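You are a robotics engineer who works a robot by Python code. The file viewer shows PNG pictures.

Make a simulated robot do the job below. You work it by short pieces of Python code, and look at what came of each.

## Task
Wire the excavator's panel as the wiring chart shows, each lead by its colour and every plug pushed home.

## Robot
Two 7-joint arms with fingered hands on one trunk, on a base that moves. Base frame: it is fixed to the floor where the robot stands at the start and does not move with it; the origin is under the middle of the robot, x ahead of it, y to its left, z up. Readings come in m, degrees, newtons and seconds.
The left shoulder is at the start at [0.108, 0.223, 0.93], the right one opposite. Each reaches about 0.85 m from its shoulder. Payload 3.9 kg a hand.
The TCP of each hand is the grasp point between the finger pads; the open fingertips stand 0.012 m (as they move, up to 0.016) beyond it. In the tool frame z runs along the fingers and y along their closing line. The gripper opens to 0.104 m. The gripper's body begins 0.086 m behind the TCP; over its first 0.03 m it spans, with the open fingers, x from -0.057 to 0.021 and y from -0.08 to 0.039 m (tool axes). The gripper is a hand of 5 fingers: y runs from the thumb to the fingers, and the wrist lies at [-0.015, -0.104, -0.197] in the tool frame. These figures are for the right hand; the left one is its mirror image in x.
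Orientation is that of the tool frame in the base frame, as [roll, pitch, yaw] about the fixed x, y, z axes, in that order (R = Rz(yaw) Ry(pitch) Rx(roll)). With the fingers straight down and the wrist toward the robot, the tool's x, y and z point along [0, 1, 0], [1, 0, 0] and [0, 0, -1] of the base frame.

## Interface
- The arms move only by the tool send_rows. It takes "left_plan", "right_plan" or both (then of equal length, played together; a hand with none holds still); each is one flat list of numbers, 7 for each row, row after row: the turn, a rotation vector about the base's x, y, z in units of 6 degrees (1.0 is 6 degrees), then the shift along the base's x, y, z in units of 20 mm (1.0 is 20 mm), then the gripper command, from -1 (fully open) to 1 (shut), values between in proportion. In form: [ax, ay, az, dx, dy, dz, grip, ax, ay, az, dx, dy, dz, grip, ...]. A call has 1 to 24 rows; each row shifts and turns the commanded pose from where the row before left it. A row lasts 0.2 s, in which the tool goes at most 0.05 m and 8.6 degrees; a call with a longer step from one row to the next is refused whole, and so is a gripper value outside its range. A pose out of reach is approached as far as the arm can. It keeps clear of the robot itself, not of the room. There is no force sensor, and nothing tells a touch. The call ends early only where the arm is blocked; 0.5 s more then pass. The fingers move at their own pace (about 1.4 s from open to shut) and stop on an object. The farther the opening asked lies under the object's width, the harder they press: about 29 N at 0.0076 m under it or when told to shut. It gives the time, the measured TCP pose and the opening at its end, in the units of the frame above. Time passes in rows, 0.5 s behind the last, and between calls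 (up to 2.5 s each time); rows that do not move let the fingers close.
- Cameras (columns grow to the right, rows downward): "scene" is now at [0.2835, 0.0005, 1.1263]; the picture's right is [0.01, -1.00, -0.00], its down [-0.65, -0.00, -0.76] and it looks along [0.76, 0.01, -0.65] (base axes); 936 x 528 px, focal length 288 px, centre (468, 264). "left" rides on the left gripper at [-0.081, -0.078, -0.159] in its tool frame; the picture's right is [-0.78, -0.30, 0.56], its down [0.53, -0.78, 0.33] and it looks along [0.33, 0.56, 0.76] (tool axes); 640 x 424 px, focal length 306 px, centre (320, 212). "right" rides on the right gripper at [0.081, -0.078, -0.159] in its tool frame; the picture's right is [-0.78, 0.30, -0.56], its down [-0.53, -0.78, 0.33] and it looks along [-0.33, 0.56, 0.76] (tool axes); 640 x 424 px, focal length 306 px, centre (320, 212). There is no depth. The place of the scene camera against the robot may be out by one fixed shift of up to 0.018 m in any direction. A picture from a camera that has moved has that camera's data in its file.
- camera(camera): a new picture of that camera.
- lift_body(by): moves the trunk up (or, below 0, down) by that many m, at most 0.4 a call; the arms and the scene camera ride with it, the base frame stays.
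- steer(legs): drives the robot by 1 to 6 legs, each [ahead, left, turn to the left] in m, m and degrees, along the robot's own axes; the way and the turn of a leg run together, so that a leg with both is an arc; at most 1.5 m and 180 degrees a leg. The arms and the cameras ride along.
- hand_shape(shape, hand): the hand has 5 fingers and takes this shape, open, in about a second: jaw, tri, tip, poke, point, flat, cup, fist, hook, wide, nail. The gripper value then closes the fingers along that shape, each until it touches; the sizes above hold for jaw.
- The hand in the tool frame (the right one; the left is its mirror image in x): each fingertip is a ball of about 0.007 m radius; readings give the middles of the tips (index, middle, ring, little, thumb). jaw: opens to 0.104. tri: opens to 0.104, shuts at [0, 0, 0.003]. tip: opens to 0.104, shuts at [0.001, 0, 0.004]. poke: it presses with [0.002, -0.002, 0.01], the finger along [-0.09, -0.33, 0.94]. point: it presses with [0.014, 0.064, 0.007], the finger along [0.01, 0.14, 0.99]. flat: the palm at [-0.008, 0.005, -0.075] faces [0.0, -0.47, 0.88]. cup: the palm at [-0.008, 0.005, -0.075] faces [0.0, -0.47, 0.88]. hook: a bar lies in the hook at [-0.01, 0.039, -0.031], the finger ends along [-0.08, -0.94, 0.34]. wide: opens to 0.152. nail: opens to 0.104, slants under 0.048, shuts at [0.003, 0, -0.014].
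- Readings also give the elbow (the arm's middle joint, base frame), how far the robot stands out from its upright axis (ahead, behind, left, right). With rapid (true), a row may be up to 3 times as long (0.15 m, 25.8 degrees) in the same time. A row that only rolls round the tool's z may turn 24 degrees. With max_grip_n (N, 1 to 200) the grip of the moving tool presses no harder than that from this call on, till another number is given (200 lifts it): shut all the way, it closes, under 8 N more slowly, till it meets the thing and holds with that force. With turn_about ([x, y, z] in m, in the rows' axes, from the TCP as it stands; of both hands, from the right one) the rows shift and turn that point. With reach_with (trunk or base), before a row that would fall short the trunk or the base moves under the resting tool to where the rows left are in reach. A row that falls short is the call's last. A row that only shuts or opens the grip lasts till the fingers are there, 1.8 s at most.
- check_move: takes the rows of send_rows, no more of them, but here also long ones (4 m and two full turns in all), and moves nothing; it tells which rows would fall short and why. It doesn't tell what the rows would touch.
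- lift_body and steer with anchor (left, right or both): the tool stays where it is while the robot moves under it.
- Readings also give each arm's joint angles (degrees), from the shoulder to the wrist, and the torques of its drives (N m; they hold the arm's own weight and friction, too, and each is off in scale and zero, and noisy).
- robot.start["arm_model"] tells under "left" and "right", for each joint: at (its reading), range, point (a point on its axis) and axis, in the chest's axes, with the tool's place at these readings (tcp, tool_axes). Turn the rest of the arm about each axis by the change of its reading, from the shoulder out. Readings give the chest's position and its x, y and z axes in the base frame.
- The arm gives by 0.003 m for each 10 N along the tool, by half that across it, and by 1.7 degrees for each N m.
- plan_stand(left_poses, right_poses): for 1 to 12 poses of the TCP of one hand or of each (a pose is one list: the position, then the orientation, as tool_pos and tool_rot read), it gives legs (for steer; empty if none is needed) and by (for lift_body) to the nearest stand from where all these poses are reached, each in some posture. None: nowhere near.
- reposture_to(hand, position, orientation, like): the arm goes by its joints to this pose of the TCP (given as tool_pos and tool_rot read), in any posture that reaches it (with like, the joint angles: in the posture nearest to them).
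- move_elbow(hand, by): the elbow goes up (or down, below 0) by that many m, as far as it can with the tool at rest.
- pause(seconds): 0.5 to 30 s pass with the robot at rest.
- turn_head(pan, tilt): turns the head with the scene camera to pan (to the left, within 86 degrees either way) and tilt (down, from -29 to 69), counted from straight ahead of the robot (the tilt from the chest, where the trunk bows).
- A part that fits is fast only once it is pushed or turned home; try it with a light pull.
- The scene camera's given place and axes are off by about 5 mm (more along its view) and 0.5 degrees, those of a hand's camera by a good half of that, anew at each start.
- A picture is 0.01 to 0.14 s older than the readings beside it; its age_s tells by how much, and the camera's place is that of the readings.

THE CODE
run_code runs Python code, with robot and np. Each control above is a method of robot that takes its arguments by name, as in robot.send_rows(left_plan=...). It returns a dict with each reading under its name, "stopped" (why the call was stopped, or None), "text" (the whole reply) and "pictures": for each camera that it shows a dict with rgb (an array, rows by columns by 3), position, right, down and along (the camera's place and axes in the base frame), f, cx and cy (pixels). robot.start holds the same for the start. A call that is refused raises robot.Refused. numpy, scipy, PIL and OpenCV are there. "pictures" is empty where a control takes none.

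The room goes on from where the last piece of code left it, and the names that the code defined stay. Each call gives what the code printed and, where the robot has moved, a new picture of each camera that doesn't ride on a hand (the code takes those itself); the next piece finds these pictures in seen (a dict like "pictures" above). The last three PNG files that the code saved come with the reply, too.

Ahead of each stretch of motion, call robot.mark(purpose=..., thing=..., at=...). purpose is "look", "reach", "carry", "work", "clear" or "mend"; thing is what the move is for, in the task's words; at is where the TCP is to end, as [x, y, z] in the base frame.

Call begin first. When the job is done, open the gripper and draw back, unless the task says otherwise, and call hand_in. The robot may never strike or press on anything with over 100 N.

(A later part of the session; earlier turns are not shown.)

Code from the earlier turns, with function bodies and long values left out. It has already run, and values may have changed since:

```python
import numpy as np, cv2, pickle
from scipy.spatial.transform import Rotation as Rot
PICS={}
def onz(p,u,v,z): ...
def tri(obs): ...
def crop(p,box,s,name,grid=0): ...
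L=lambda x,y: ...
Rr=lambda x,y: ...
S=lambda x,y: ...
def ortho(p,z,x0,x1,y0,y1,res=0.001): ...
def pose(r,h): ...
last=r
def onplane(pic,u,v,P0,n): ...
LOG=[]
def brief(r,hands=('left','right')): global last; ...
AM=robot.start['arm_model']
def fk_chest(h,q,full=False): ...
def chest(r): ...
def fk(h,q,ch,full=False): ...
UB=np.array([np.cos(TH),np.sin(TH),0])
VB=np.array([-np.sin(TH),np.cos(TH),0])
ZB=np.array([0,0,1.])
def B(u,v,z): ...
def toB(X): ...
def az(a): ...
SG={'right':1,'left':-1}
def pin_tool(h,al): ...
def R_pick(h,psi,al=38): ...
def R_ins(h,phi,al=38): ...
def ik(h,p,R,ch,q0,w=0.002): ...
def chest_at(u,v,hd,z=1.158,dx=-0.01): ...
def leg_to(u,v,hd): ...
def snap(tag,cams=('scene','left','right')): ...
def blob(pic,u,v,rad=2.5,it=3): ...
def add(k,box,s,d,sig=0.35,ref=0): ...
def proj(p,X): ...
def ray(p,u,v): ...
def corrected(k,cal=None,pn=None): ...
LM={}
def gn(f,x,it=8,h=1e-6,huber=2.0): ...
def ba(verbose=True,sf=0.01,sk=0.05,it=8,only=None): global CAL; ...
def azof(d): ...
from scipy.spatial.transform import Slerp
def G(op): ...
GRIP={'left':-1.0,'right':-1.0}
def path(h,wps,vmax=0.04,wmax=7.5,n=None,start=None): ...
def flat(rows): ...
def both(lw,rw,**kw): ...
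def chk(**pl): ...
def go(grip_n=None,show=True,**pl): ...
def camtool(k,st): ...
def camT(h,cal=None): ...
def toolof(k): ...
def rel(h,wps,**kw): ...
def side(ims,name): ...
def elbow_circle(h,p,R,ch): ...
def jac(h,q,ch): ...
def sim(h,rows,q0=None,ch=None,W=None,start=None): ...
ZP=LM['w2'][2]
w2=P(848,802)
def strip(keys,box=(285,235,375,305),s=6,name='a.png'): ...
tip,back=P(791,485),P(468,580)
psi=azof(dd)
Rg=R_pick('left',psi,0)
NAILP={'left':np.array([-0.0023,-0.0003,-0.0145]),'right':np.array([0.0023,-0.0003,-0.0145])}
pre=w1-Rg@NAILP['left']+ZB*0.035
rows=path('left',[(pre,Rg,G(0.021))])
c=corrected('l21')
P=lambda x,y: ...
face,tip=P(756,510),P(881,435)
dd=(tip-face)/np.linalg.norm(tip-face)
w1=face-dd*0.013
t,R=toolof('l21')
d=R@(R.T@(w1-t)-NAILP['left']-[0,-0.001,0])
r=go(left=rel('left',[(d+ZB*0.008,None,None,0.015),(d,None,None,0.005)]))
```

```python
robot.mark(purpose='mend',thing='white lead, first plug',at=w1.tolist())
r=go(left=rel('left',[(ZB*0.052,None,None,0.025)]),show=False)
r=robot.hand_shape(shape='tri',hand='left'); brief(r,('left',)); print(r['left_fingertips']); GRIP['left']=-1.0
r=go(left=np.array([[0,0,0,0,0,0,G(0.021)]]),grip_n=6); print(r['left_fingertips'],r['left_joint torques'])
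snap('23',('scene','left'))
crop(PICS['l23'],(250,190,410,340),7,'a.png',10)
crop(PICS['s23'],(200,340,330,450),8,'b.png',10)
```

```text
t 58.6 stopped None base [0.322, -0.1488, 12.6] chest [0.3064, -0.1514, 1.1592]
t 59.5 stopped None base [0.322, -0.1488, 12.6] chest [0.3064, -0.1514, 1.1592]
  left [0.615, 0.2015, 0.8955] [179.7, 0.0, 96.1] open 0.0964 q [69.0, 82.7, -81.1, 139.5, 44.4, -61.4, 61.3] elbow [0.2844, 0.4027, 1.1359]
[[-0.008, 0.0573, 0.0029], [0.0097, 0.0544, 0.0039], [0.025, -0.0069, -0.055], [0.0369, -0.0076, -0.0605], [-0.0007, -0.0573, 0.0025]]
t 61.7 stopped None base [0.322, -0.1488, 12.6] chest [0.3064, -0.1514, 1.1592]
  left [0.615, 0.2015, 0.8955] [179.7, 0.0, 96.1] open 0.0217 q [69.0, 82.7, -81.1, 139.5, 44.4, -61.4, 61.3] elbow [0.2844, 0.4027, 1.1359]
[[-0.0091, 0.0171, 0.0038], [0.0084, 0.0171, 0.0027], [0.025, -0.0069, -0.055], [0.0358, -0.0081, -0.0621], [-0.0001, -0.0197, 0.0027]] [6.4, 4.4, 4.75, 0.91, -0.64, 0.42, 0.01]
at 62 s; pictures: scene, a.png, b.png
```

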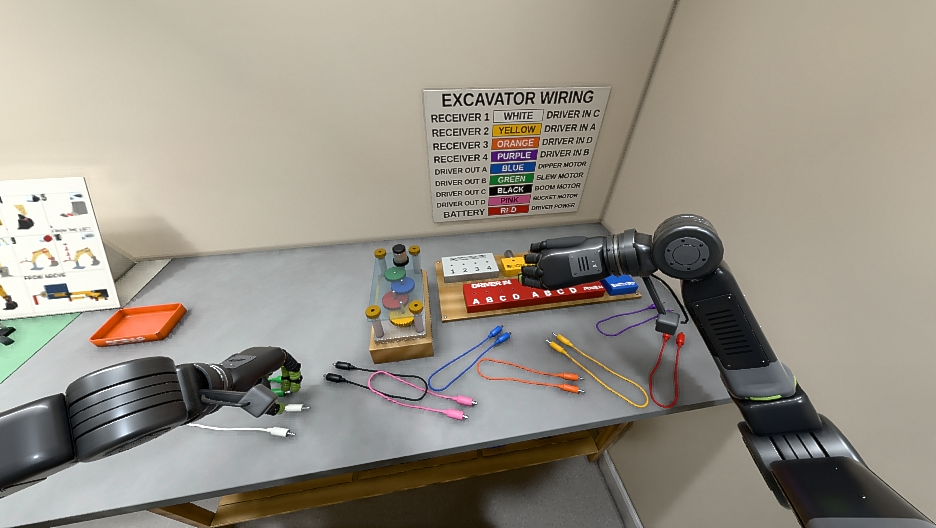

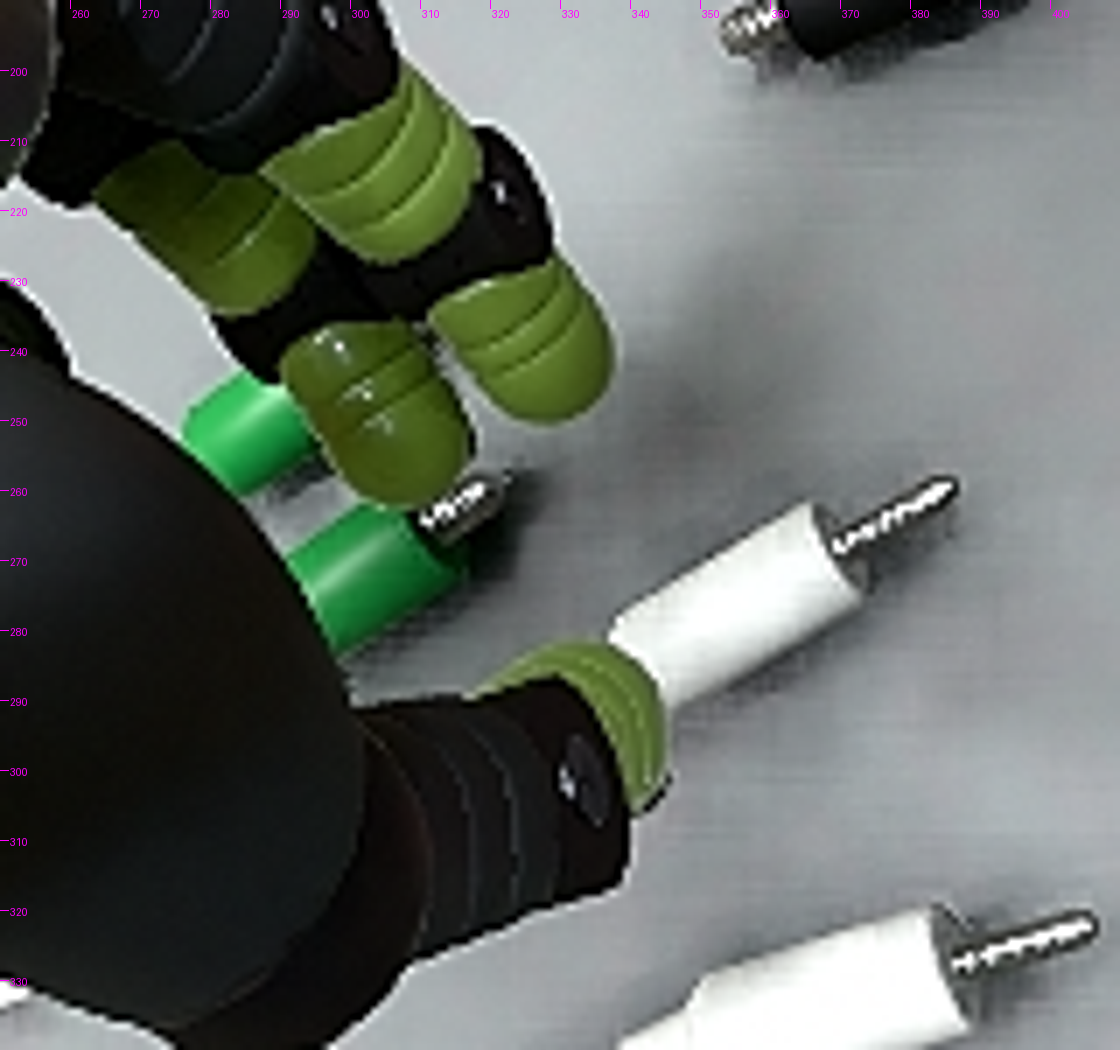

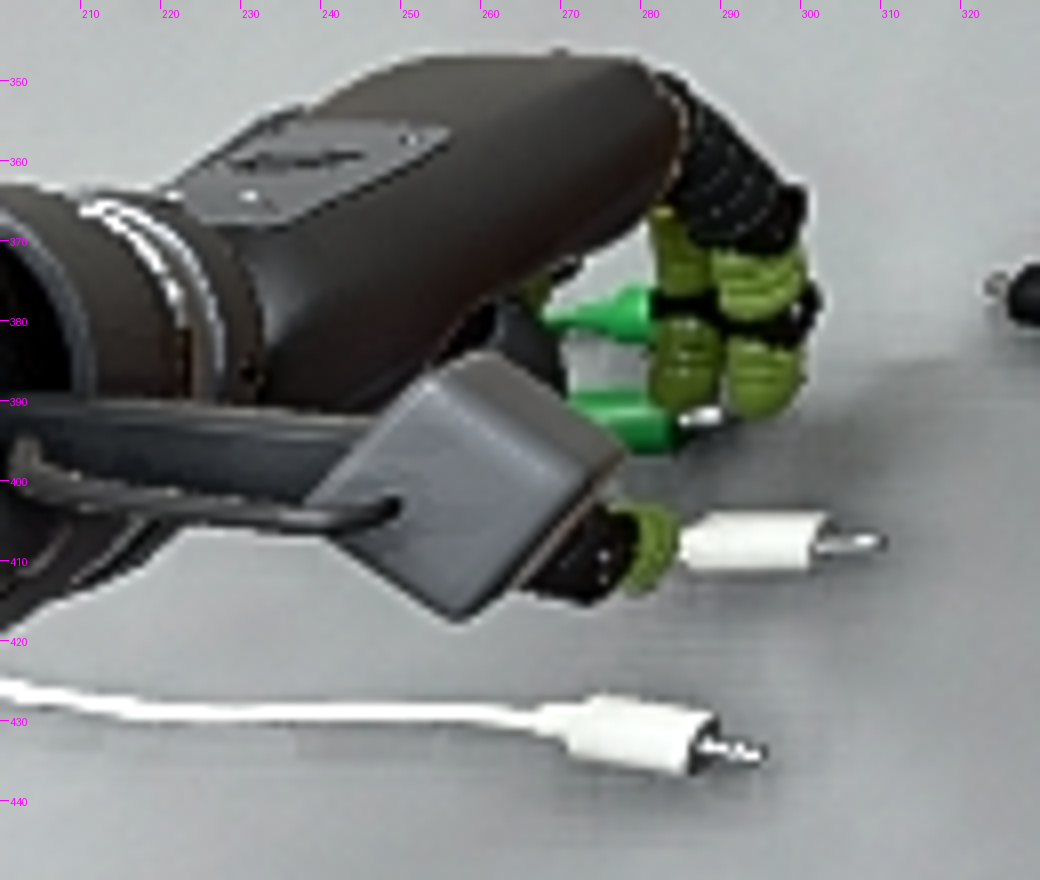

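```python
c=corrected('l23'); P=lambda x,y:onz(c,250+x/7,190+y/7,ZP)
face,tip=P(838,548),P(958,483); dd=(tip-face)/np.linalg.norm(tip-face); w1=face-dd*0.013; t,R=toolof('l23')
print(toB(w1),azof(dd),np.linalg.norm(tip-face),R.T@(w1-t),t,pose(last,'left')[0])
d=R@(R.T@(w1-t)-[0,-0.001,0.003]); d[2]=0.8575-(t[2]+pose(last,'left')[0][2])/2; print(d)
r=go(left=rel('left',[(d+ZB*0.010,None,None,0.015),(d,None,None,0.005)])); print(r['left_fingertips'],r['left_joint torques'])
snap('24',('left',))
r=go(left=np.array([[0,0,0,0,0,0,1.0]]),grip_n=6); print(r['left_fingertips'],r['left_joint torques'])
snap('25',('left',))
robot.mark(purpose='carry',thing='white lead',at=B(0.8,-0.3,1.36).tolist())
r=go(left=rel('left',[(ZB*0.045,None,None,0.008)])); print(r['left_fingertips'],r['left_joint torques'])
snap('26',('scene','left'))
strip(['l24','l25','l26'],(285,225,375,305),6)
```

```text
[0.6453 0.0047 0.8582] -102.33453106880603 0.01423715121741915 [-0.0034 -0.0011  0.0374] [0.615  0.2009 0.8955] [0.615  0.2015 0.8955]
[ 0.0003 -0.0033 -0.038 ]
t 63.2 stopped None base [0.322, -0.1488, 12.6] chest [0.3055, -0.1519, 1.1594]
  left [0.6154, 0.1969, 0.8628] [179.7, 0.1, 96.0] open 0.0216 q [64.2, 80.5, -83.5, 137.6, 36.5, -58.7, 64.9] elbow [0.2915, 0.4029, 1.1266]
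[[-0.0091, 0.0171, 0.0038], [0.0084, 0.0171, 0.0027], [0.025, -0.0069, -0.055], [0.0358, -0.0081, -0.0621], [0.0011, -0.0187, 0.0032]] [3.73, 4.91, 1.5, 0.31, -0.04, 0.02, -0.09]
t 64.7 stopped None base [0.322, -0.1488, 12.6] chest [0.3058, -0.152, 1.16]
  left [0.6138, 0.1963, 0.8624] [-180.0, 0.0, 95.9] open 0.0049 q [64.2, 80.5, -83.5, 137.7, 36.9, -58.9, 64.7] elbow [0.2915, 0.4029, 1.1266]
[[-0.0091, 0.0076, 0.0045], [0.0084, 0.0083, 0.0042], [0.0246, -0.0071, -0.0567], [0.0372, -0.0073, -0.064], [0.0004, -0.0151, 0.0037]] [3.32, 4.2, 1.6, -1.0, -0.58, 0.24, 0.0]
t 66.6 stopped None base [0.322, -0.1488, 12.6] chest [0.306, -0.1503, 1.1585]
  left [0.6154, 0.199, 0.9028] [179.8, 0.0, 96.0] open 0.0048 q [68.7, 82.5, -78.9, 140.1, 45.9, -62.9, 61.0] elbow [0.2859, 0.4033, 1.1374]
[[-0.0088, 0.0089, 0.0045], [0.0084, 0.0083, 0.0042], [0.0257, -0.0048, -0.0649], [0.0372, -0.005, -0.0704], [0.001, -0.0133, 0.0028]] [6.51, 3.8, 4.68, 0.47, -0.55, 0.42, -0.02]
at 67 s; pictures: scene, a.png
```

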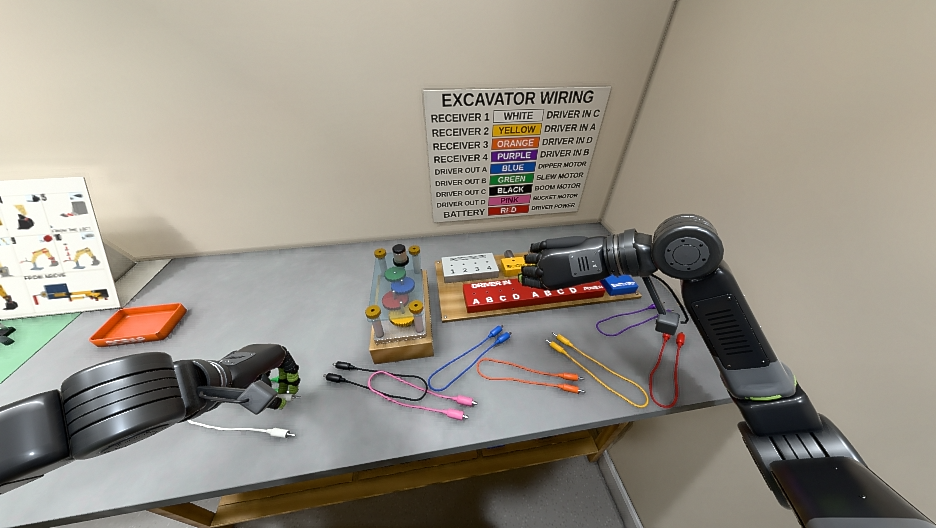

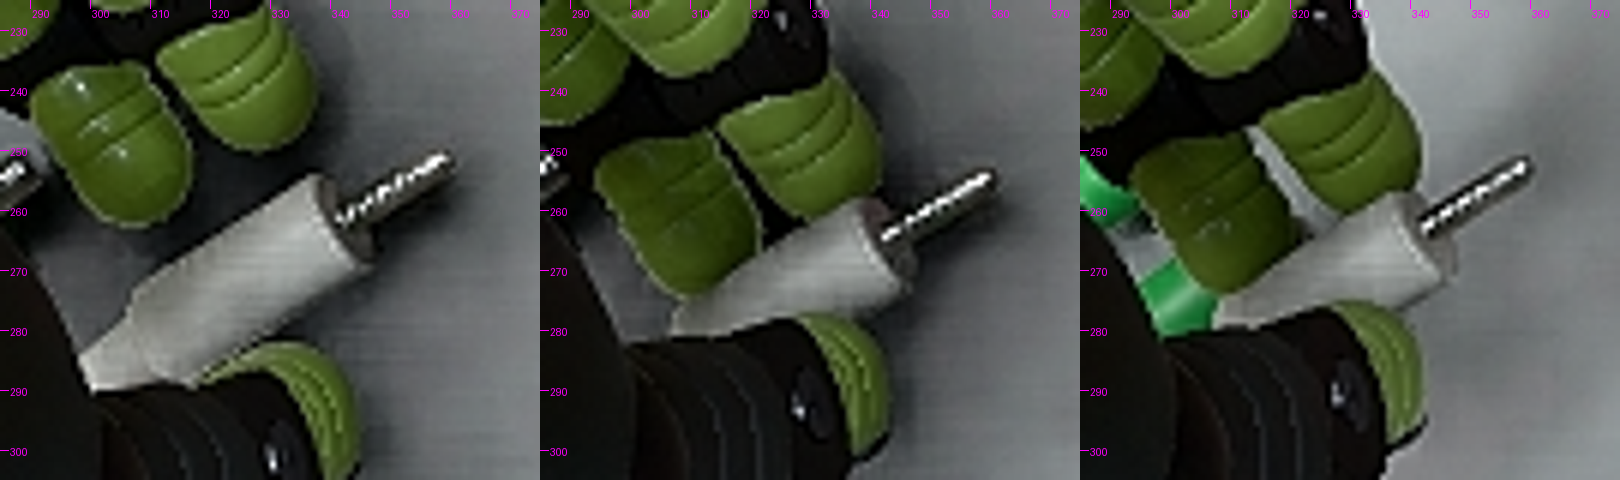

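```python
r=go(left=rel('left',[(ZB*0.2+UB*0.01,None,None,0.02)])); print(r['left_fingertips'],r['left_joint torques'])
snap('27',('scene','left','right'))
strip(['l26','l27'],(285,225,375,305),6)
crop(PICS['s27'],(100,200,400,470),4,'b.png',10)
crop(PICS['r27'],(220,0,460,160),5,'c.png',10)
```

```text
t 69.4 stopped None base [0.322, -0.1488, 12.6] chest [0.3064, -0.1503, 1.158]
  left [0.6266, 0.2022, 1.102] [179.8, 0.0, 96.1] open 0.0048 q [97.0, 75.2, -60.9, 131.8, 84.3, -90.0, 49.3] elbow [0.3277, 0.3991, 1.1745]
[[-0.0089, 0.0077, 0.0049], [0.0084, 0.0083, 0.0042], [0.0257, -0.0048, -0.0649], [0.0372, -0.005, -0.0704], [0.001, -0.0133, 0.0028]] [7.45, -0.12, 4.45, -1.98, -0.63, 0.55, 0.0]
at 69 s; pictures: scene, a.png, b.png, c.png
```

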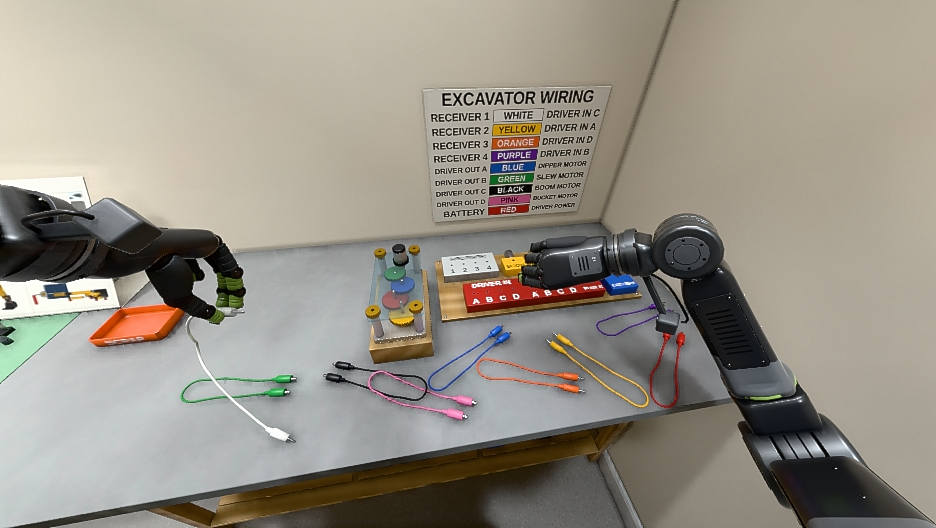

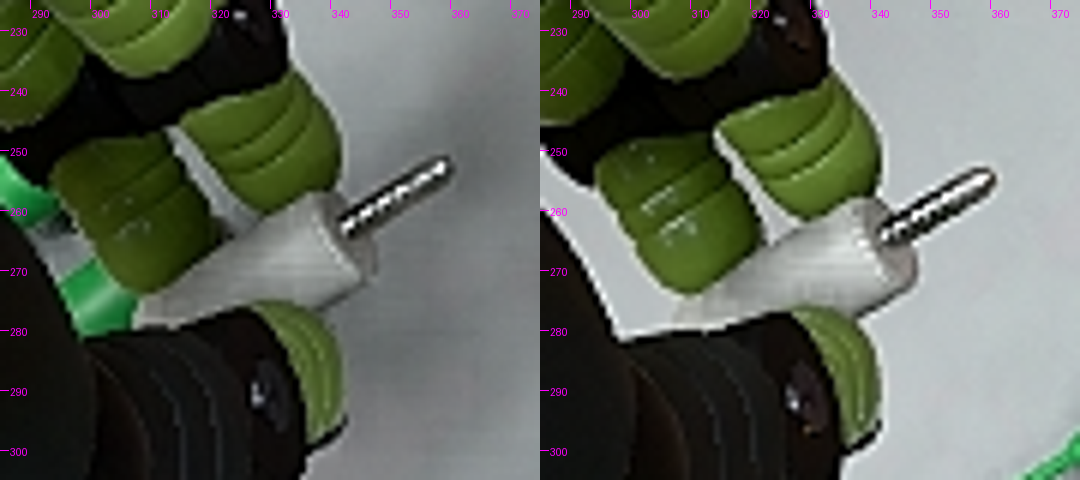

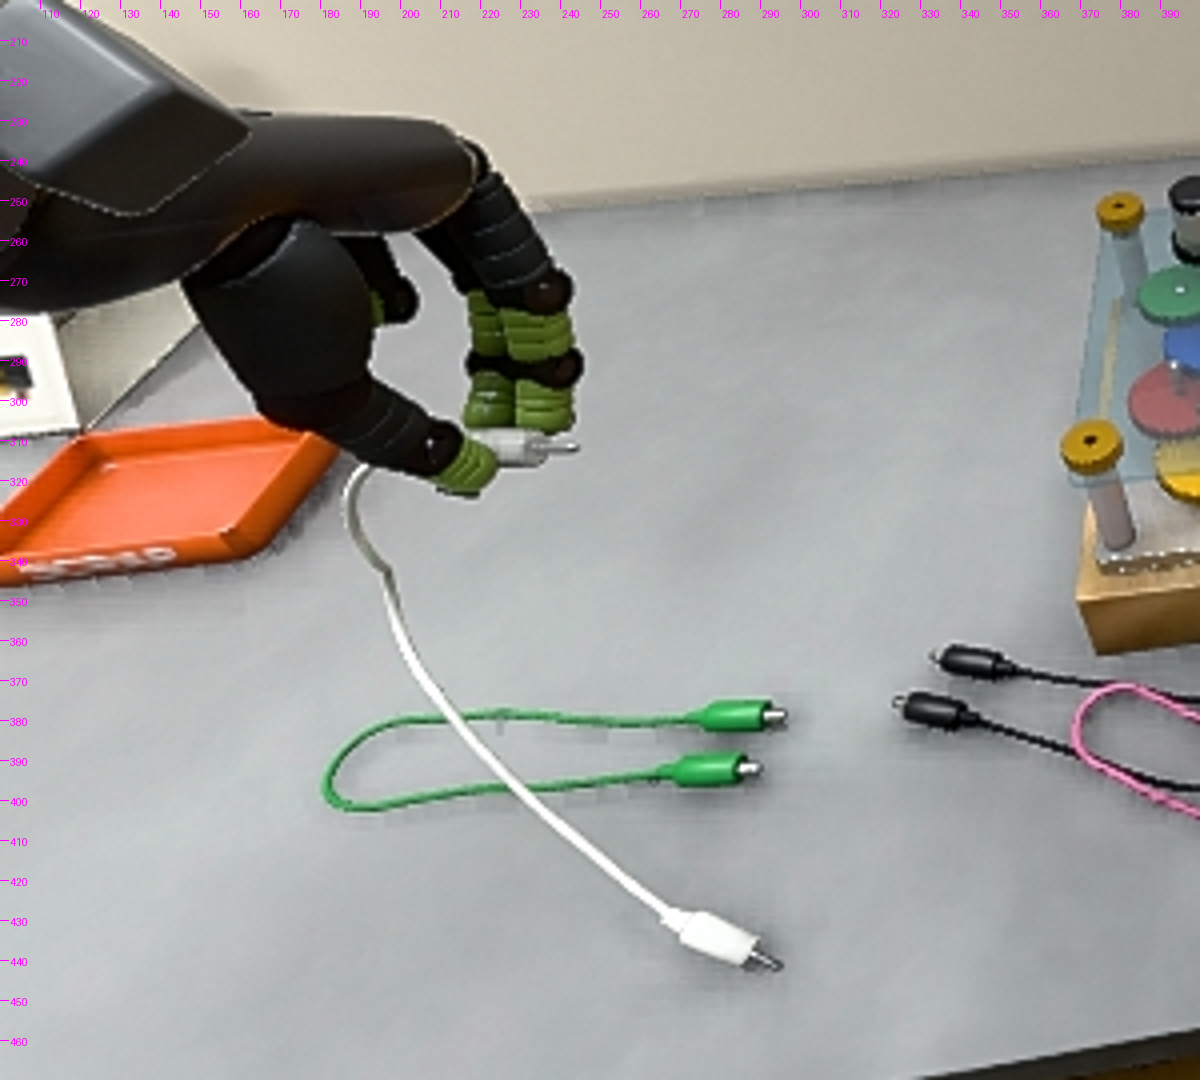

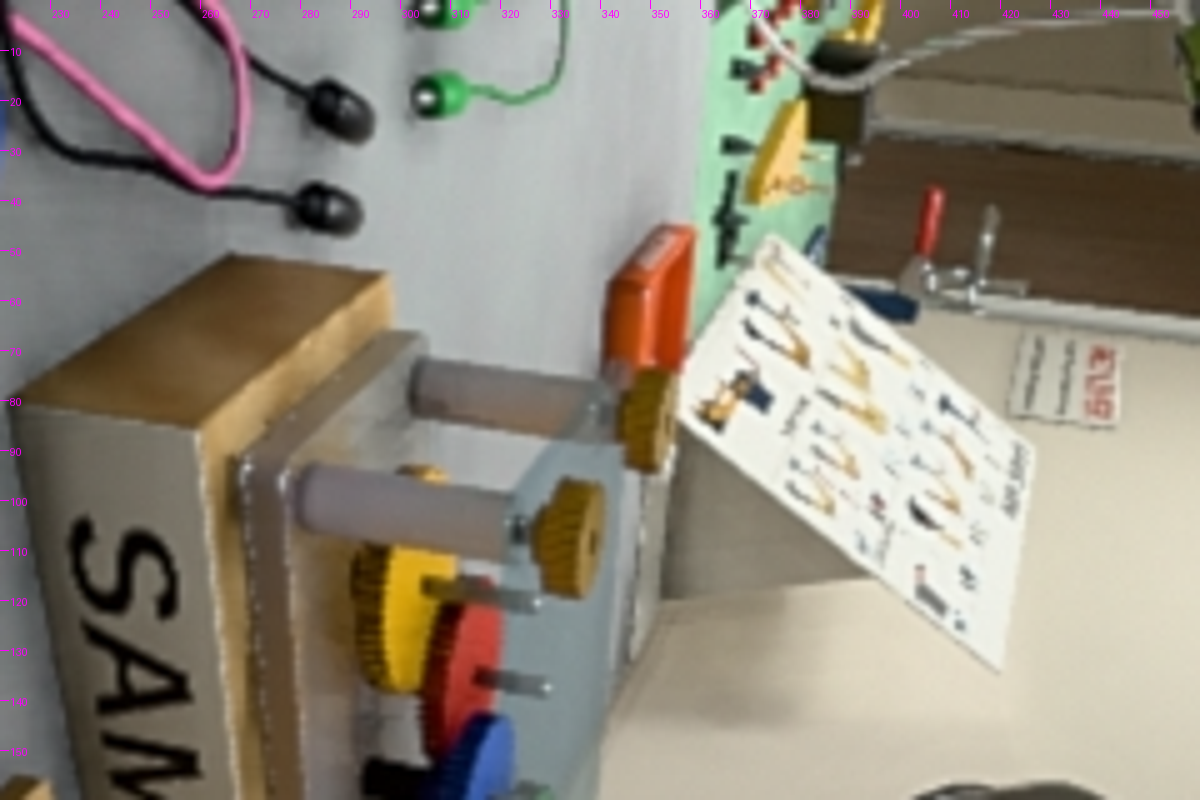

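```python
p0,R0=pose(last,'left')
R1=Rot.from_rotvec(-VB*np.radians(30)).as_matrix()@R0
rows=path('left',[(B(0.66,0.0,1.24),Slerp([0,1],Rot.from_matrix(np.array([R0,R1])))(0.6).as_matrix()),(B(0.68,-0.03,1.34),R1)],vmax=0.022)
print(len(rows),R1[:,2],sim('left',rows)[-1])
r=go(left=rows); print(r['left_fingertips'])
snap('28',('scene','left','right'))
strip(['l27','l28'],(285,225,375,305),6)
crop(PICS['r28'],(0,0,640,424),2,'c.png')
```

```text
13 [ 0.4802  0.1498 -0.8643] (array([ 121.0581,   56.0518,  -52.1612,  118.1157,   74.9969, -101.2043,   46.4185]), array([0.492 , 0.2323, 1.2592]), array([0.4905, 0.0063, 1.4612]), np.float64(6.69616079654916e-10))
t 72.6 stopped None base [0.322, -0.1488, 12.6] chest [0.3067, -0.15, 1.1615]
  left [0.6575, 0.1723, 1.34] [150.4, -5.8, 97.4] open 0.0 q [120.8, 56.1, -52.2, 118.7, 74.9, -101.3, 46.6] elbow [0.4046, 0.3671, 1.263]
[[-0.0095, 0.0026, 0.0041], [0.0093, 0.0021, 0.0031], [0.0244, -0.0067, -0.0625], [0.036, -0.0081, -0.0669], [-0.0003, -0.0053, 0.0039]]
at 73 s; pictures: scene, a.png, c.png
```

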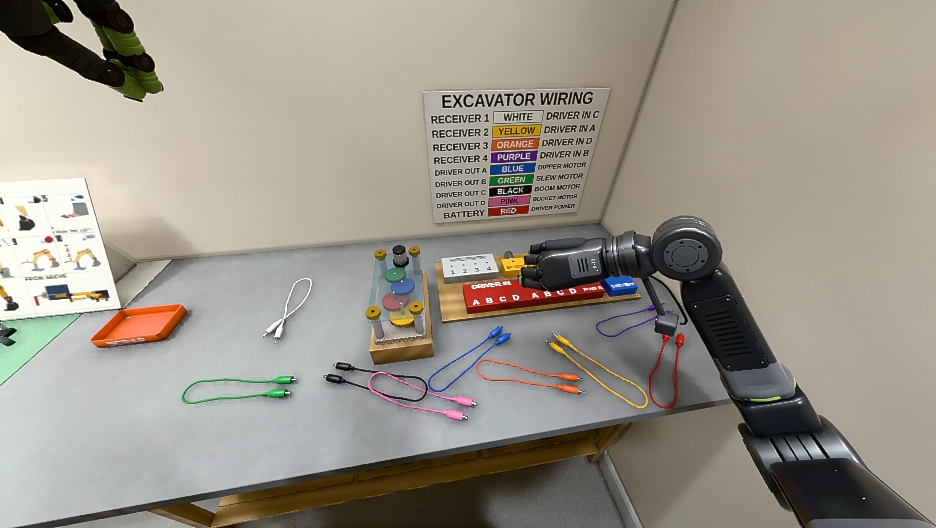

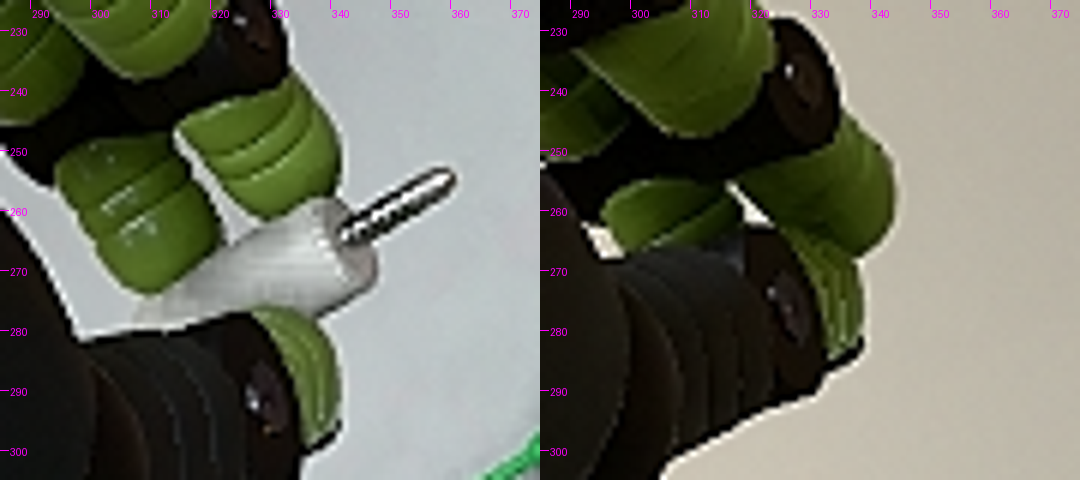

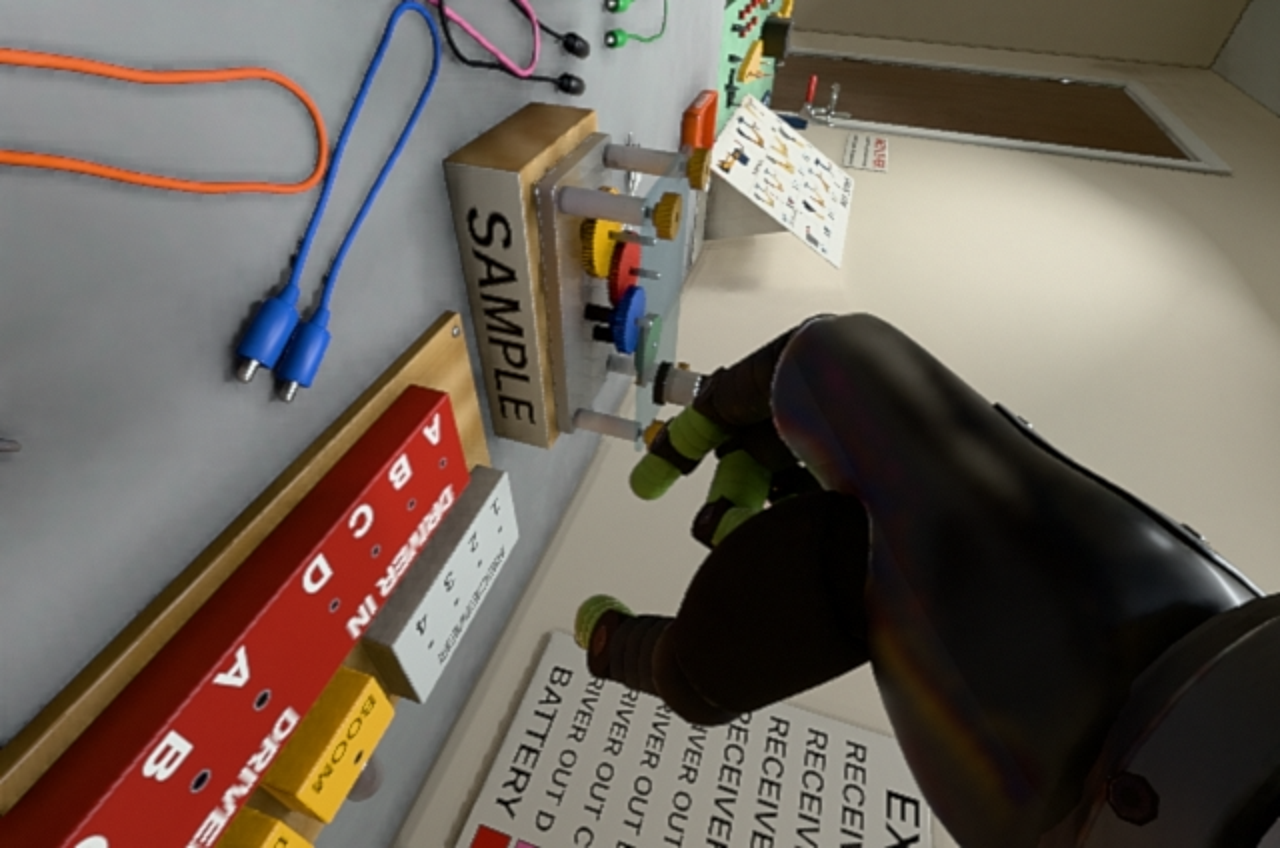

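```python
cs,cr=corrected('s27'),corrected('r27')
K,e=tri([(cs,100+388/4,200+572/4),(cr,220+835/5,85/5)]); print('kink',toB(K),e)
T=onz(cs,100+781/4,200+966/4,0.854); print('tip',toB(T))
for n,(x,y),Lh in [('face',(752,951),0.014),('back',(688,924),0.040),('boot',(663,912),0.05)]:
    o,d=ray(cs,100+x/4,200+y/4); b=(T-o)@d; disc=Lh**2-(np.linalg.norm(T-o)**2-b*b)
    print(n,disc,[toB(o+d*(b+s*np.sqrt(max(disc,0)))).round(4) for s in(-1,1)])
print(toB(pose(LOG[-2],'left')[0]))
crop(PICS['s28'],(245,270,335,355),12,'a.png',10)
crop(PICS['l28'],(0,0,640,424),2,'b.png')
```

```text
kink [0.7084 0.121  0.985 ] [array([-0.2,  1.1]), array([0.4, 0.9])]
tip [ 0.5907 -0.0087  0.854 ]
face 2.9773426047511833e-05 [array([ 0.5935, -0.0012,  0.8655]), array([0.5976, 0.0033, 0.8564])]
back 3.888825294413455e-05 [array([0.601 , 0.0185, 0.8815]), array([0.6058, 0.024 , 0.8714])]
boot -3.1374657928368715e-06 [array([0.6066, 0.0287, 0.8831]), array([0.6066, 0.0287, 0.8831])]
[0.6584 0.0056 1.102 ]
at 73 s; pictures: a.png, b.png
```

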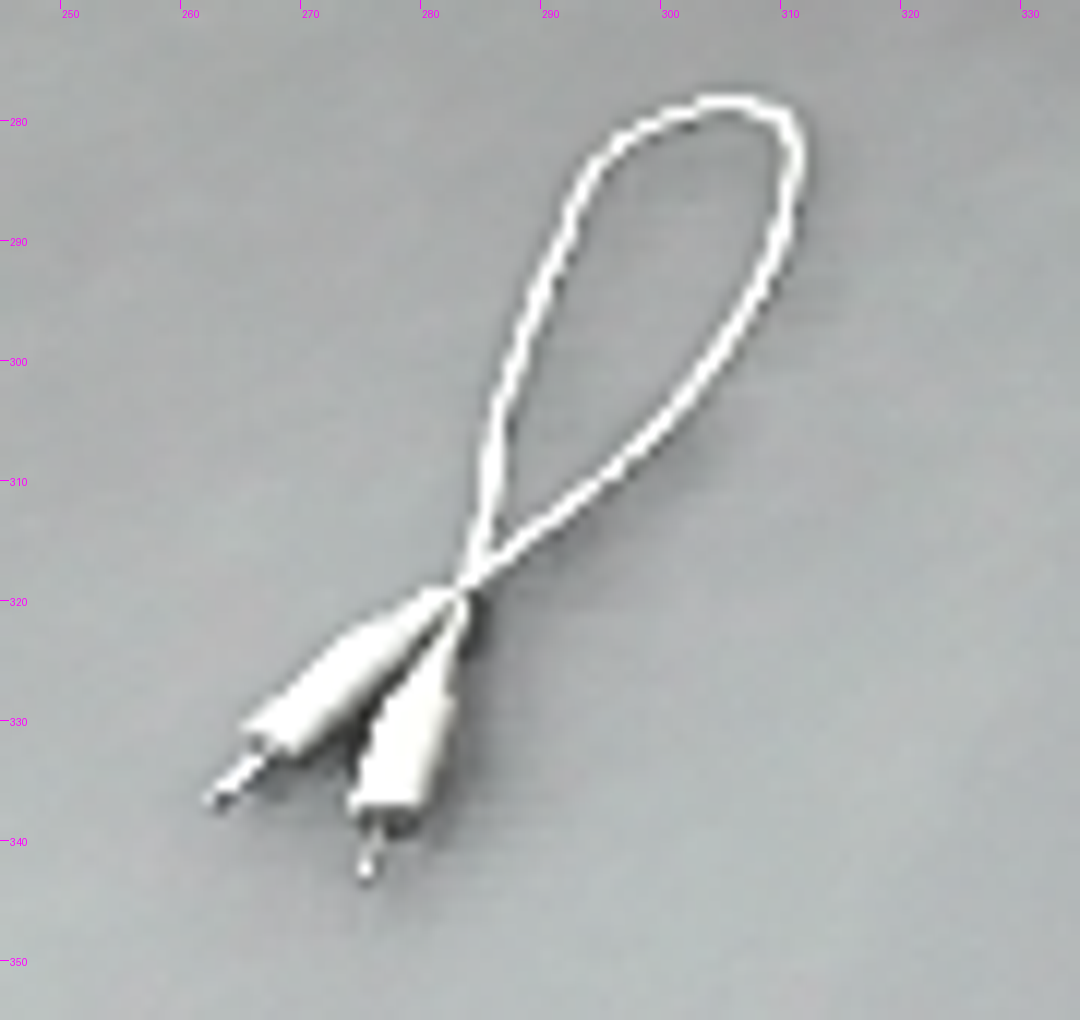

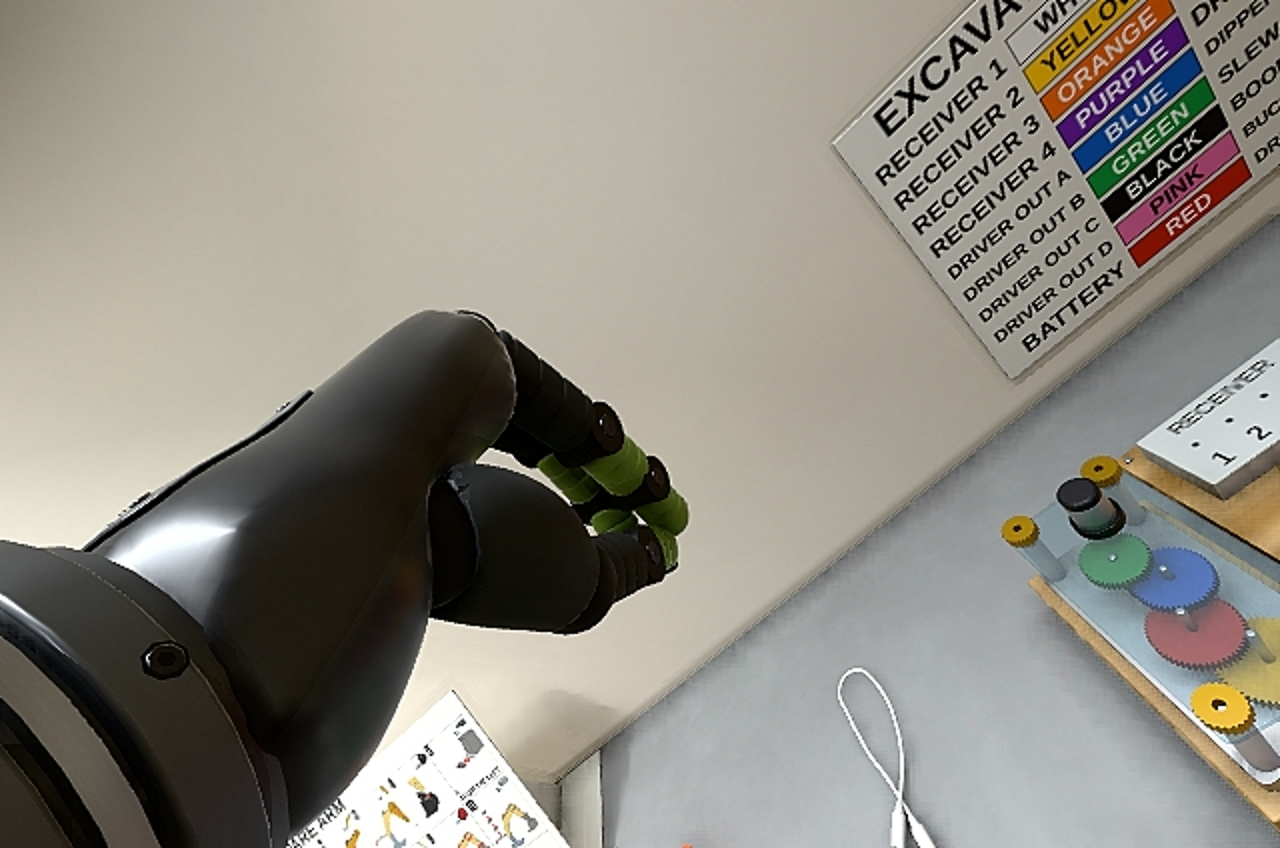

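```python
def rod(a,t):
    c,s=np.cos(t),np.sin(t); x,y,z=a; C=1-c
    return np.array([[c+x*x*C,x*y*C-z*s,x*z*C+y*s],[y*x*C+z*s,c+y*y*C,y*z*C-x*s],[z*x*C-y*s,z*y*C+x*s,c+z*z*C]])
_AM={h:(np.array(AM[h]['axis'])/np.linalg.norm(AM[h]['axis'],axis=1)[:,None],np.array(AM[h]['point']),np.array(AM[h]['at']),np.array(AM[h]['tcp']),np.array(AM[h]['tool_axes']).T) for h in AM}
def fk_chest(h,q,full=False):
    ax,pt,at,tcp,ta=_AM[h]; R=np.eye(3); t=np.zeros(3); P=np.empty((7,3));A=np.empty((7,3)); d=np.radians(np.array(q)-at)
    for i in range(7):
        P[i]=R@pt[i]+t;A[i]=R@ax[i]; Ri=rod(ax[i],d[i]); t=R@(pt[i]-Ri@pt[i])+t; R=R@Ri
    p=R@tcp+t; Rt=R@ta
    return (p,Rt,P,A) if full else (p,Rt)
def rv(M):
    v=np.array([M[2,1]-M[1,2],M[0,2]-M[2,0],M[1,0]-M[0,1]])/2; s=np.linalg.norm(v); c=(np.trace(M)-1)/2
    return v*(np.arctan2(s,c)/s) if s>1e-9 else v
def ik2(h,p,R,ch,q0,it=40):
    lo,hi=np.array(AM[h]['range']).T; q=np.clip(np.array(q0,float),lo,hi)
    for _ in range(it):
        J,pp,RR,P=jac(h,q,ch); e=np.r_[p-pp,rv(R@RR.T)*0.25]; J=J*np.r_[1,1,1,.25,.25,.25][:,None]; w=np.ones(7); n=np.linalg.norm(e)
        if n<2e-4: break
        e=e*min(1,0.12/n)
        for _ in range(3):
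            Jw=J*w; dq=np.degrees(w*(Jw.T@np.linalg.solve(Jw@Jw.T+2e-5*np.eye(6),e))); bad=((q+dq<lo)|(q+dq>hi))&(w>0)
            if not bad.any(): break
            w[bad]=0
        q=np.clip(q+dq,lo,hi)
    return q,n,P
def Rv(h,yaw=0,lean=0):
    """hand upright, tool y at bench azimuth yaw; lean>0: wrist toward the little-finger side"""
    y=az(yaw); z=-ZB; R=np.stack([np.cross(y,z),y,z],1); return R@rod([0,1,0],np.radians(lean)*SG[h])
print(toB(Rv('right',0,25)[:,2]),toB(Rv('left',0,25)[:,2]))
seeds=[[50,20,-30,80,30,-40,0.],[70,30,-80,90,60,-70,50],[30,10,-30,110,20,-80,60],[80,60,-70,110,90,-70,30]]
def best(h,p,R,ch):
    lo,hi=np.array(AM[h]['range']).T; out=[]
    for s in seeds:
        q,n,P=ik2(h,p,R,ch,s); out.append((n>1e-3,-np.minimum(q-lo,hi-q).min(),q.round(),round(n,3),toB(P[3]).round(2)))
    out.sort(key=lambda o:o[:2]); return out[0][2:]
T2=[('orange L','left',B(.615,-.496,.862),Rv('left',-15)),('orange R','right',B(.60,-.49,.87),Rv('right',-15,-25)),('orange up L','left',B(.68,-.38,1.10),Rv('left',-15)),
('R3 R','right',B(.95,-.378,.905),Rv('right',0,15)),('R3 L','left',B(.95,-.378,.905),Rv('left',0,15)),('ID L','left',B(.836,-.448,.905),Rv('left',0,15)),('ID R','right',B(.836,-.448,.905),Rv('right',0,15)),
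('OD L','left',B(.833,-.59,.905),Rv('left',-30,15)),('Slew R','right',B(.94,-.697,.905),Rv('right',-10,10)),('red R','right',B(.66,-.76,.862),Rv('right',40)),('purple R','right',B(.735,-.79,.862),Rv('right',15))]
for st in [(0.263,-0.238,-4.8),(0.29,-0.34,-12),(0.30,-0.30,-25)]:
    ch_=chest_at(*st); print(st)
    for n,h,p,R in T2: print('  ',n,*best(h,p,R,ch_))
```

```text
[-0.      0.4226 -0.9063] [ 0.     -0.4226 -0.9063]
(0.263, -0.238, -4.8)
   orange L [ 72. -18. -91.  84.  33. -94.  89.] 0.0 [ 0.58 -0.16  1.05]
   orange R [  95.   40. -116.  136.   44. -105.  101.] 0.0 [ 0.52 -0.68  1.16]
   orange up L [114.   4. -86.  98.  75. -89.  84.] 0.0 [ 0.61 -0.04  1.27]
   R3 R [ 80.  19. -75.  55.  66. -52.  37.] 0.0 [ 0.57 -0.57  1.09]
   R3 L [ 83.  -8. -79.  33.  54. -54.  57.] 0.0 [ 0.62 -0.11  1.11]
   ID L [ 81.  -6. -84.  61.  43. -68.  83.] 0.0 [ 0.62 -0.1   1.09]
   ID R [ 72.  44. -71.  92.  59. -58.  49.] 0.0 [ 0.49 -0.69  1.07]
   OD L [ 73. -17. -67.  46.  46. -51.  41.] 0.06 [ 0.59 -0.15  1.06]
   Slew R [ 81.  33. -66.  29.  81. -53.  -2.] 0.0 [ 0.54 -0.65  1.11]
   red R [ 22.  75. -19.  82. 105. -64. -55.] 0.0 [ 0.29 -0.78  1.07]
   purple R [ 65.  74. -71.  73. 103. -47. -29.] 0.0 [ 0.34 -0.78  1.11]
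(0.29, -0.34, -12)
   orange L [  74.    4.  -94.  115.   35. -103.  103.] 0.0 [ 0.67 -0.19  1.05]
   orange R [ 110.    2. -125.  127.   66.  -93.  122.] 0.0 [ 0.58 -0.63  1.24]
   orange up L [113.  29. -81. 123.  78. -97.  90.] 0.0 [ 0.66 -0.05  1.26]
   R3 R [ 81.  -1. -79.  48.  60. -53.  46.] 0.0 [ 0.59 -0.61  1.09]
   R3 L [ 79.  27. -79.  76.  49. -63.  71.] 0.0 [ 0.68 -0.06  1.09]
   ID L [ 79.  23. -83.  96.  41. -76.  92.] 0.0 [ 0.68 -0.08  1.08]
   ID R [ 78.  25. -81.  91.  52. -61.  64.] 0.0 [ 0.53 -0.74  1.08]
   OD L [ 80.   3. -81.  67.  56. -57.  55.] 0.0 [ 0.68 -0.19  1.08]
   Slew R [ 79.  28. -70.  51.  68. -54.  24.] 0.0 [ 0.53 -0.76  1.09]
   red R [ 63.  75. -71. 101. 102. -49. -36.] 0.0 [ 0.29 -0.89  1.11]
   purple R [ 69.  67. -75.  92.  82. -46.  -3.] 0.0 [ 0.34 -0.88  1.1 ]
(0.3, -0.3, -25)
   orange L [  74.    7.  -93.  115.   36. -109.  110.] 0.0 [ 0.71 -0.22  1.05]
   orange R [ 111.   -1. -126.  125.   59.  -87.  113.] 0.0 [ 0.52 -0.63  1.25]
   orange up L [120.  33. -87. 127.  83. -99. 102.] 0.0 [ 0.72 -0.07  1.28]
   R3 R [ 83. -19. -76.  26.  70. -49.  25.] 0.0 [ 0.55 -0.53  1.11]
   R3 L [ 77.  41. -78.  89.  45. -68.  83.] 0.0 [ 0.73 -0.03  1.09]
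   ID L [ 78.  33. -82. 104.  39. -83. 101.] 0.0 [ 0.74 -0.08  1.08]
   ID R [ 78.  13. -80.  81.  59. -57.  50.] 0.0 [ 0.49 -0.7   1.08]
   OD L [ 79.  15. -81.  77.  51. -61.  66.] 0.0 [ 0.73 -0.18  1.08]
   Slew R [ 85.   2. -70.  16.  80. -50.  -3.] 0.007 [ 0.53 -0.64  1.12]
   red R [ 71.  56. -76.  84. 105. -57. -47.] 0.0 [ 0.29 -0.83  1.09]
   purple R [ 73.  47. -74.  74.  88. -51. -19.] 0.0 [ 0.34 -0.81  1.08]
at 73 s; pictures: none, as the robot has not moved
```

```python
c=corrected('r4'); ZQ=0.859
P=lambda x,y:onz(c,100+x/6,230+y/6,ZQ)
b1t,b1b=P(291,91),P(62,107); b2t,b2b=P(300,197),P(64,204)
psi=azof(b1t-b1b); print(psi,azof(b2t-b2b),np.linalg.norm(b1t-b1b),np.linalg.norm(P(250,94)-P(108,104)),np.linalg.norm(P(180,68)-P(184,133)),toB(LM['b1']),(LM['b2']-LM['b1'])@az(psi+90),(LM['b2']-LM['b1'])@az(psi))
Rg=Rv('right',psi+90); TRI=np.array([0,-0.001,0.003])
tgt=LM['b1']-Rg@TRI; pre=tgt+ZB*0.04-az(psi)*0.02
robot.mark(purpose='reach',thing='blue lead, first plug',at=tgt.tolist())
r=robot.hand_shape(shape='tri',hand='right'); brief(r,()); GRIP['right']=-1.0
lw=[(B(0.63,-0.10,1.10),Rv('left',10,10),G(0.03))]
rw=[(pre+ZB*0.05,Slerp([0,1],Rot.from_matrix(np.array([pose(last,'right')[1],Rg])))(0.85).as_matrix(),G(0.022)),(pre,Rg,G(0.022),0.025)]
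pl=both(lw,rw); 
def report(pl):
    for h,rows in pl.items():
        o=sim(h,rows); E=np.array([x[1] for x in o]); lo,hi=np.array(AM[h]['range']).T
        print(h,len(rows),'q',o[-1][0].round(),'elbow end',E[-1].round(2),'minV',E[:,1].min().round(3),'minZ',E[:,2].min().round(3),'wrist',o[-1][2].round(2),'err',max(x[3] for x in o).round(4),'margin',min(np.minimum(x[0]-lo,hi-x[0]).min() for x in o).round())
report(pl); r=chk(**pl)
```

```text
-59.27080933163091 -63.8937270322148 0.04334061157881099 0.026895481377448505 0.01483994649627984 [ 0.7438 -0.3833  0.8583] -0.022875922122347722 -0.0002869065365227126
t 73.5 stopped None base [0.322, -0.1488, 12.6] chest [0.3067, -0.15, 1.1615]
left 13 q [ 101.   53.  -64.  140.   79. -105.   99.] elbow end [0.53 0.22 1.2 ] minV 0.219 minZ 1.199 wrist [ 0.51 -0.07  1.29] err 0.0 margin 4.0
right 13 q [ 38.  18. -27. 111.  35. -94.   5.] elbow end [ 0.45 -0.57  0.91] minV -0.676 minZ 0.914 wrist [ 0.65 -0.43  1.1 ] err 0.0 margin 19.0
every row is in reach
left fingertips at the last pose, as now bent (base frame): [[0.637, 0.088, 1.098], [0.628, 0.103, 1.096], [0.61, 0.125, 1.161], [0.602, 0.135, 1.163], [0.626, 0.092, 1.097]]
right fingertips at the last pose, as now bent (base frame): [[0.842, -0.083, 0.897], [0.857, -0.092, 0.897], [0.825, -0.152, 0.956], [0.832, -0.16, 0.962], [0.77, -0.173, 0.899]]
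at 74 s; pictures: scene
```

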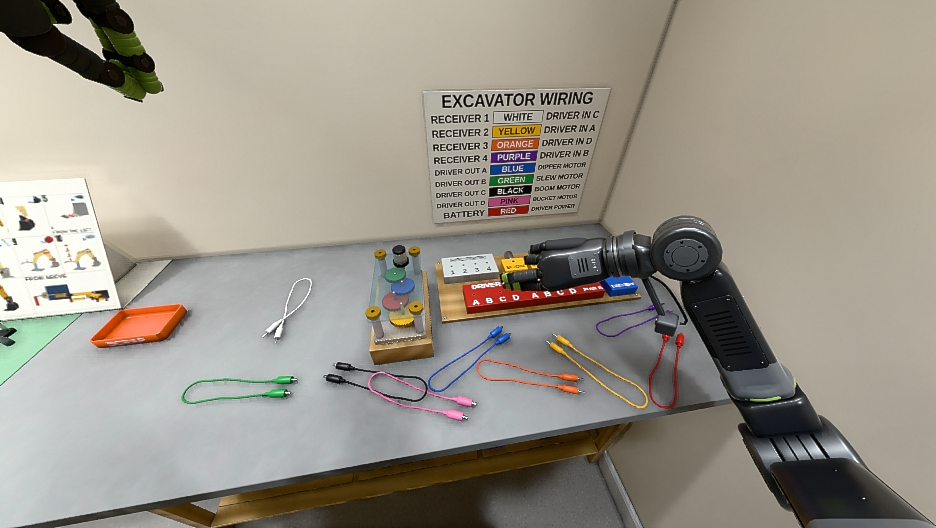

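```python
pl=both(lw,rw)
r=go(**pl); print(r['right_fingertips'],r['right_joint torques'],toB(r['right_elbow']))
snap('29')
crop(PICS['r29'],(220,190,400,340),7,'a.png',10)
```

```text
t 79.2 stopped None base [0.322, -0.1488, 12.6] chest [0.3075, -0.1494, 1.1579]
  left [0.6311, 0.0946, 1.1001] [179.9, 10.0, 117.5] open 0.0301 q [105.8, 54.5, -68.4, 139.5, 80.5, -102.6, 99.1] elbow [0.4356, 0.3673, 1.2099]
  right [0.8104, -0.129, 0.9006] [-179.8, 0.0, 138.1] open 0.0236 q [38.7, 17.8, -27.2, 111.3, 35.7, -94.6, 5.8] elbow [0.6056, -0.4055, 0.9122]
[[0.0079, 0.0211, 0.0055], [-0.0097, 0.0166, 0.0026], [-0.0249, -0.0076, -0.0556], [-0.0357, -0.0073, -0.0631], [-0.0002, -0.0164, 0.0019]] [12.31, 0.23, 3.65, 4.83, -0.15, 0.8, -0.02] [ 0.4566 -0.568   0.9122]
at 79 s; pictures: scene, a.png
```

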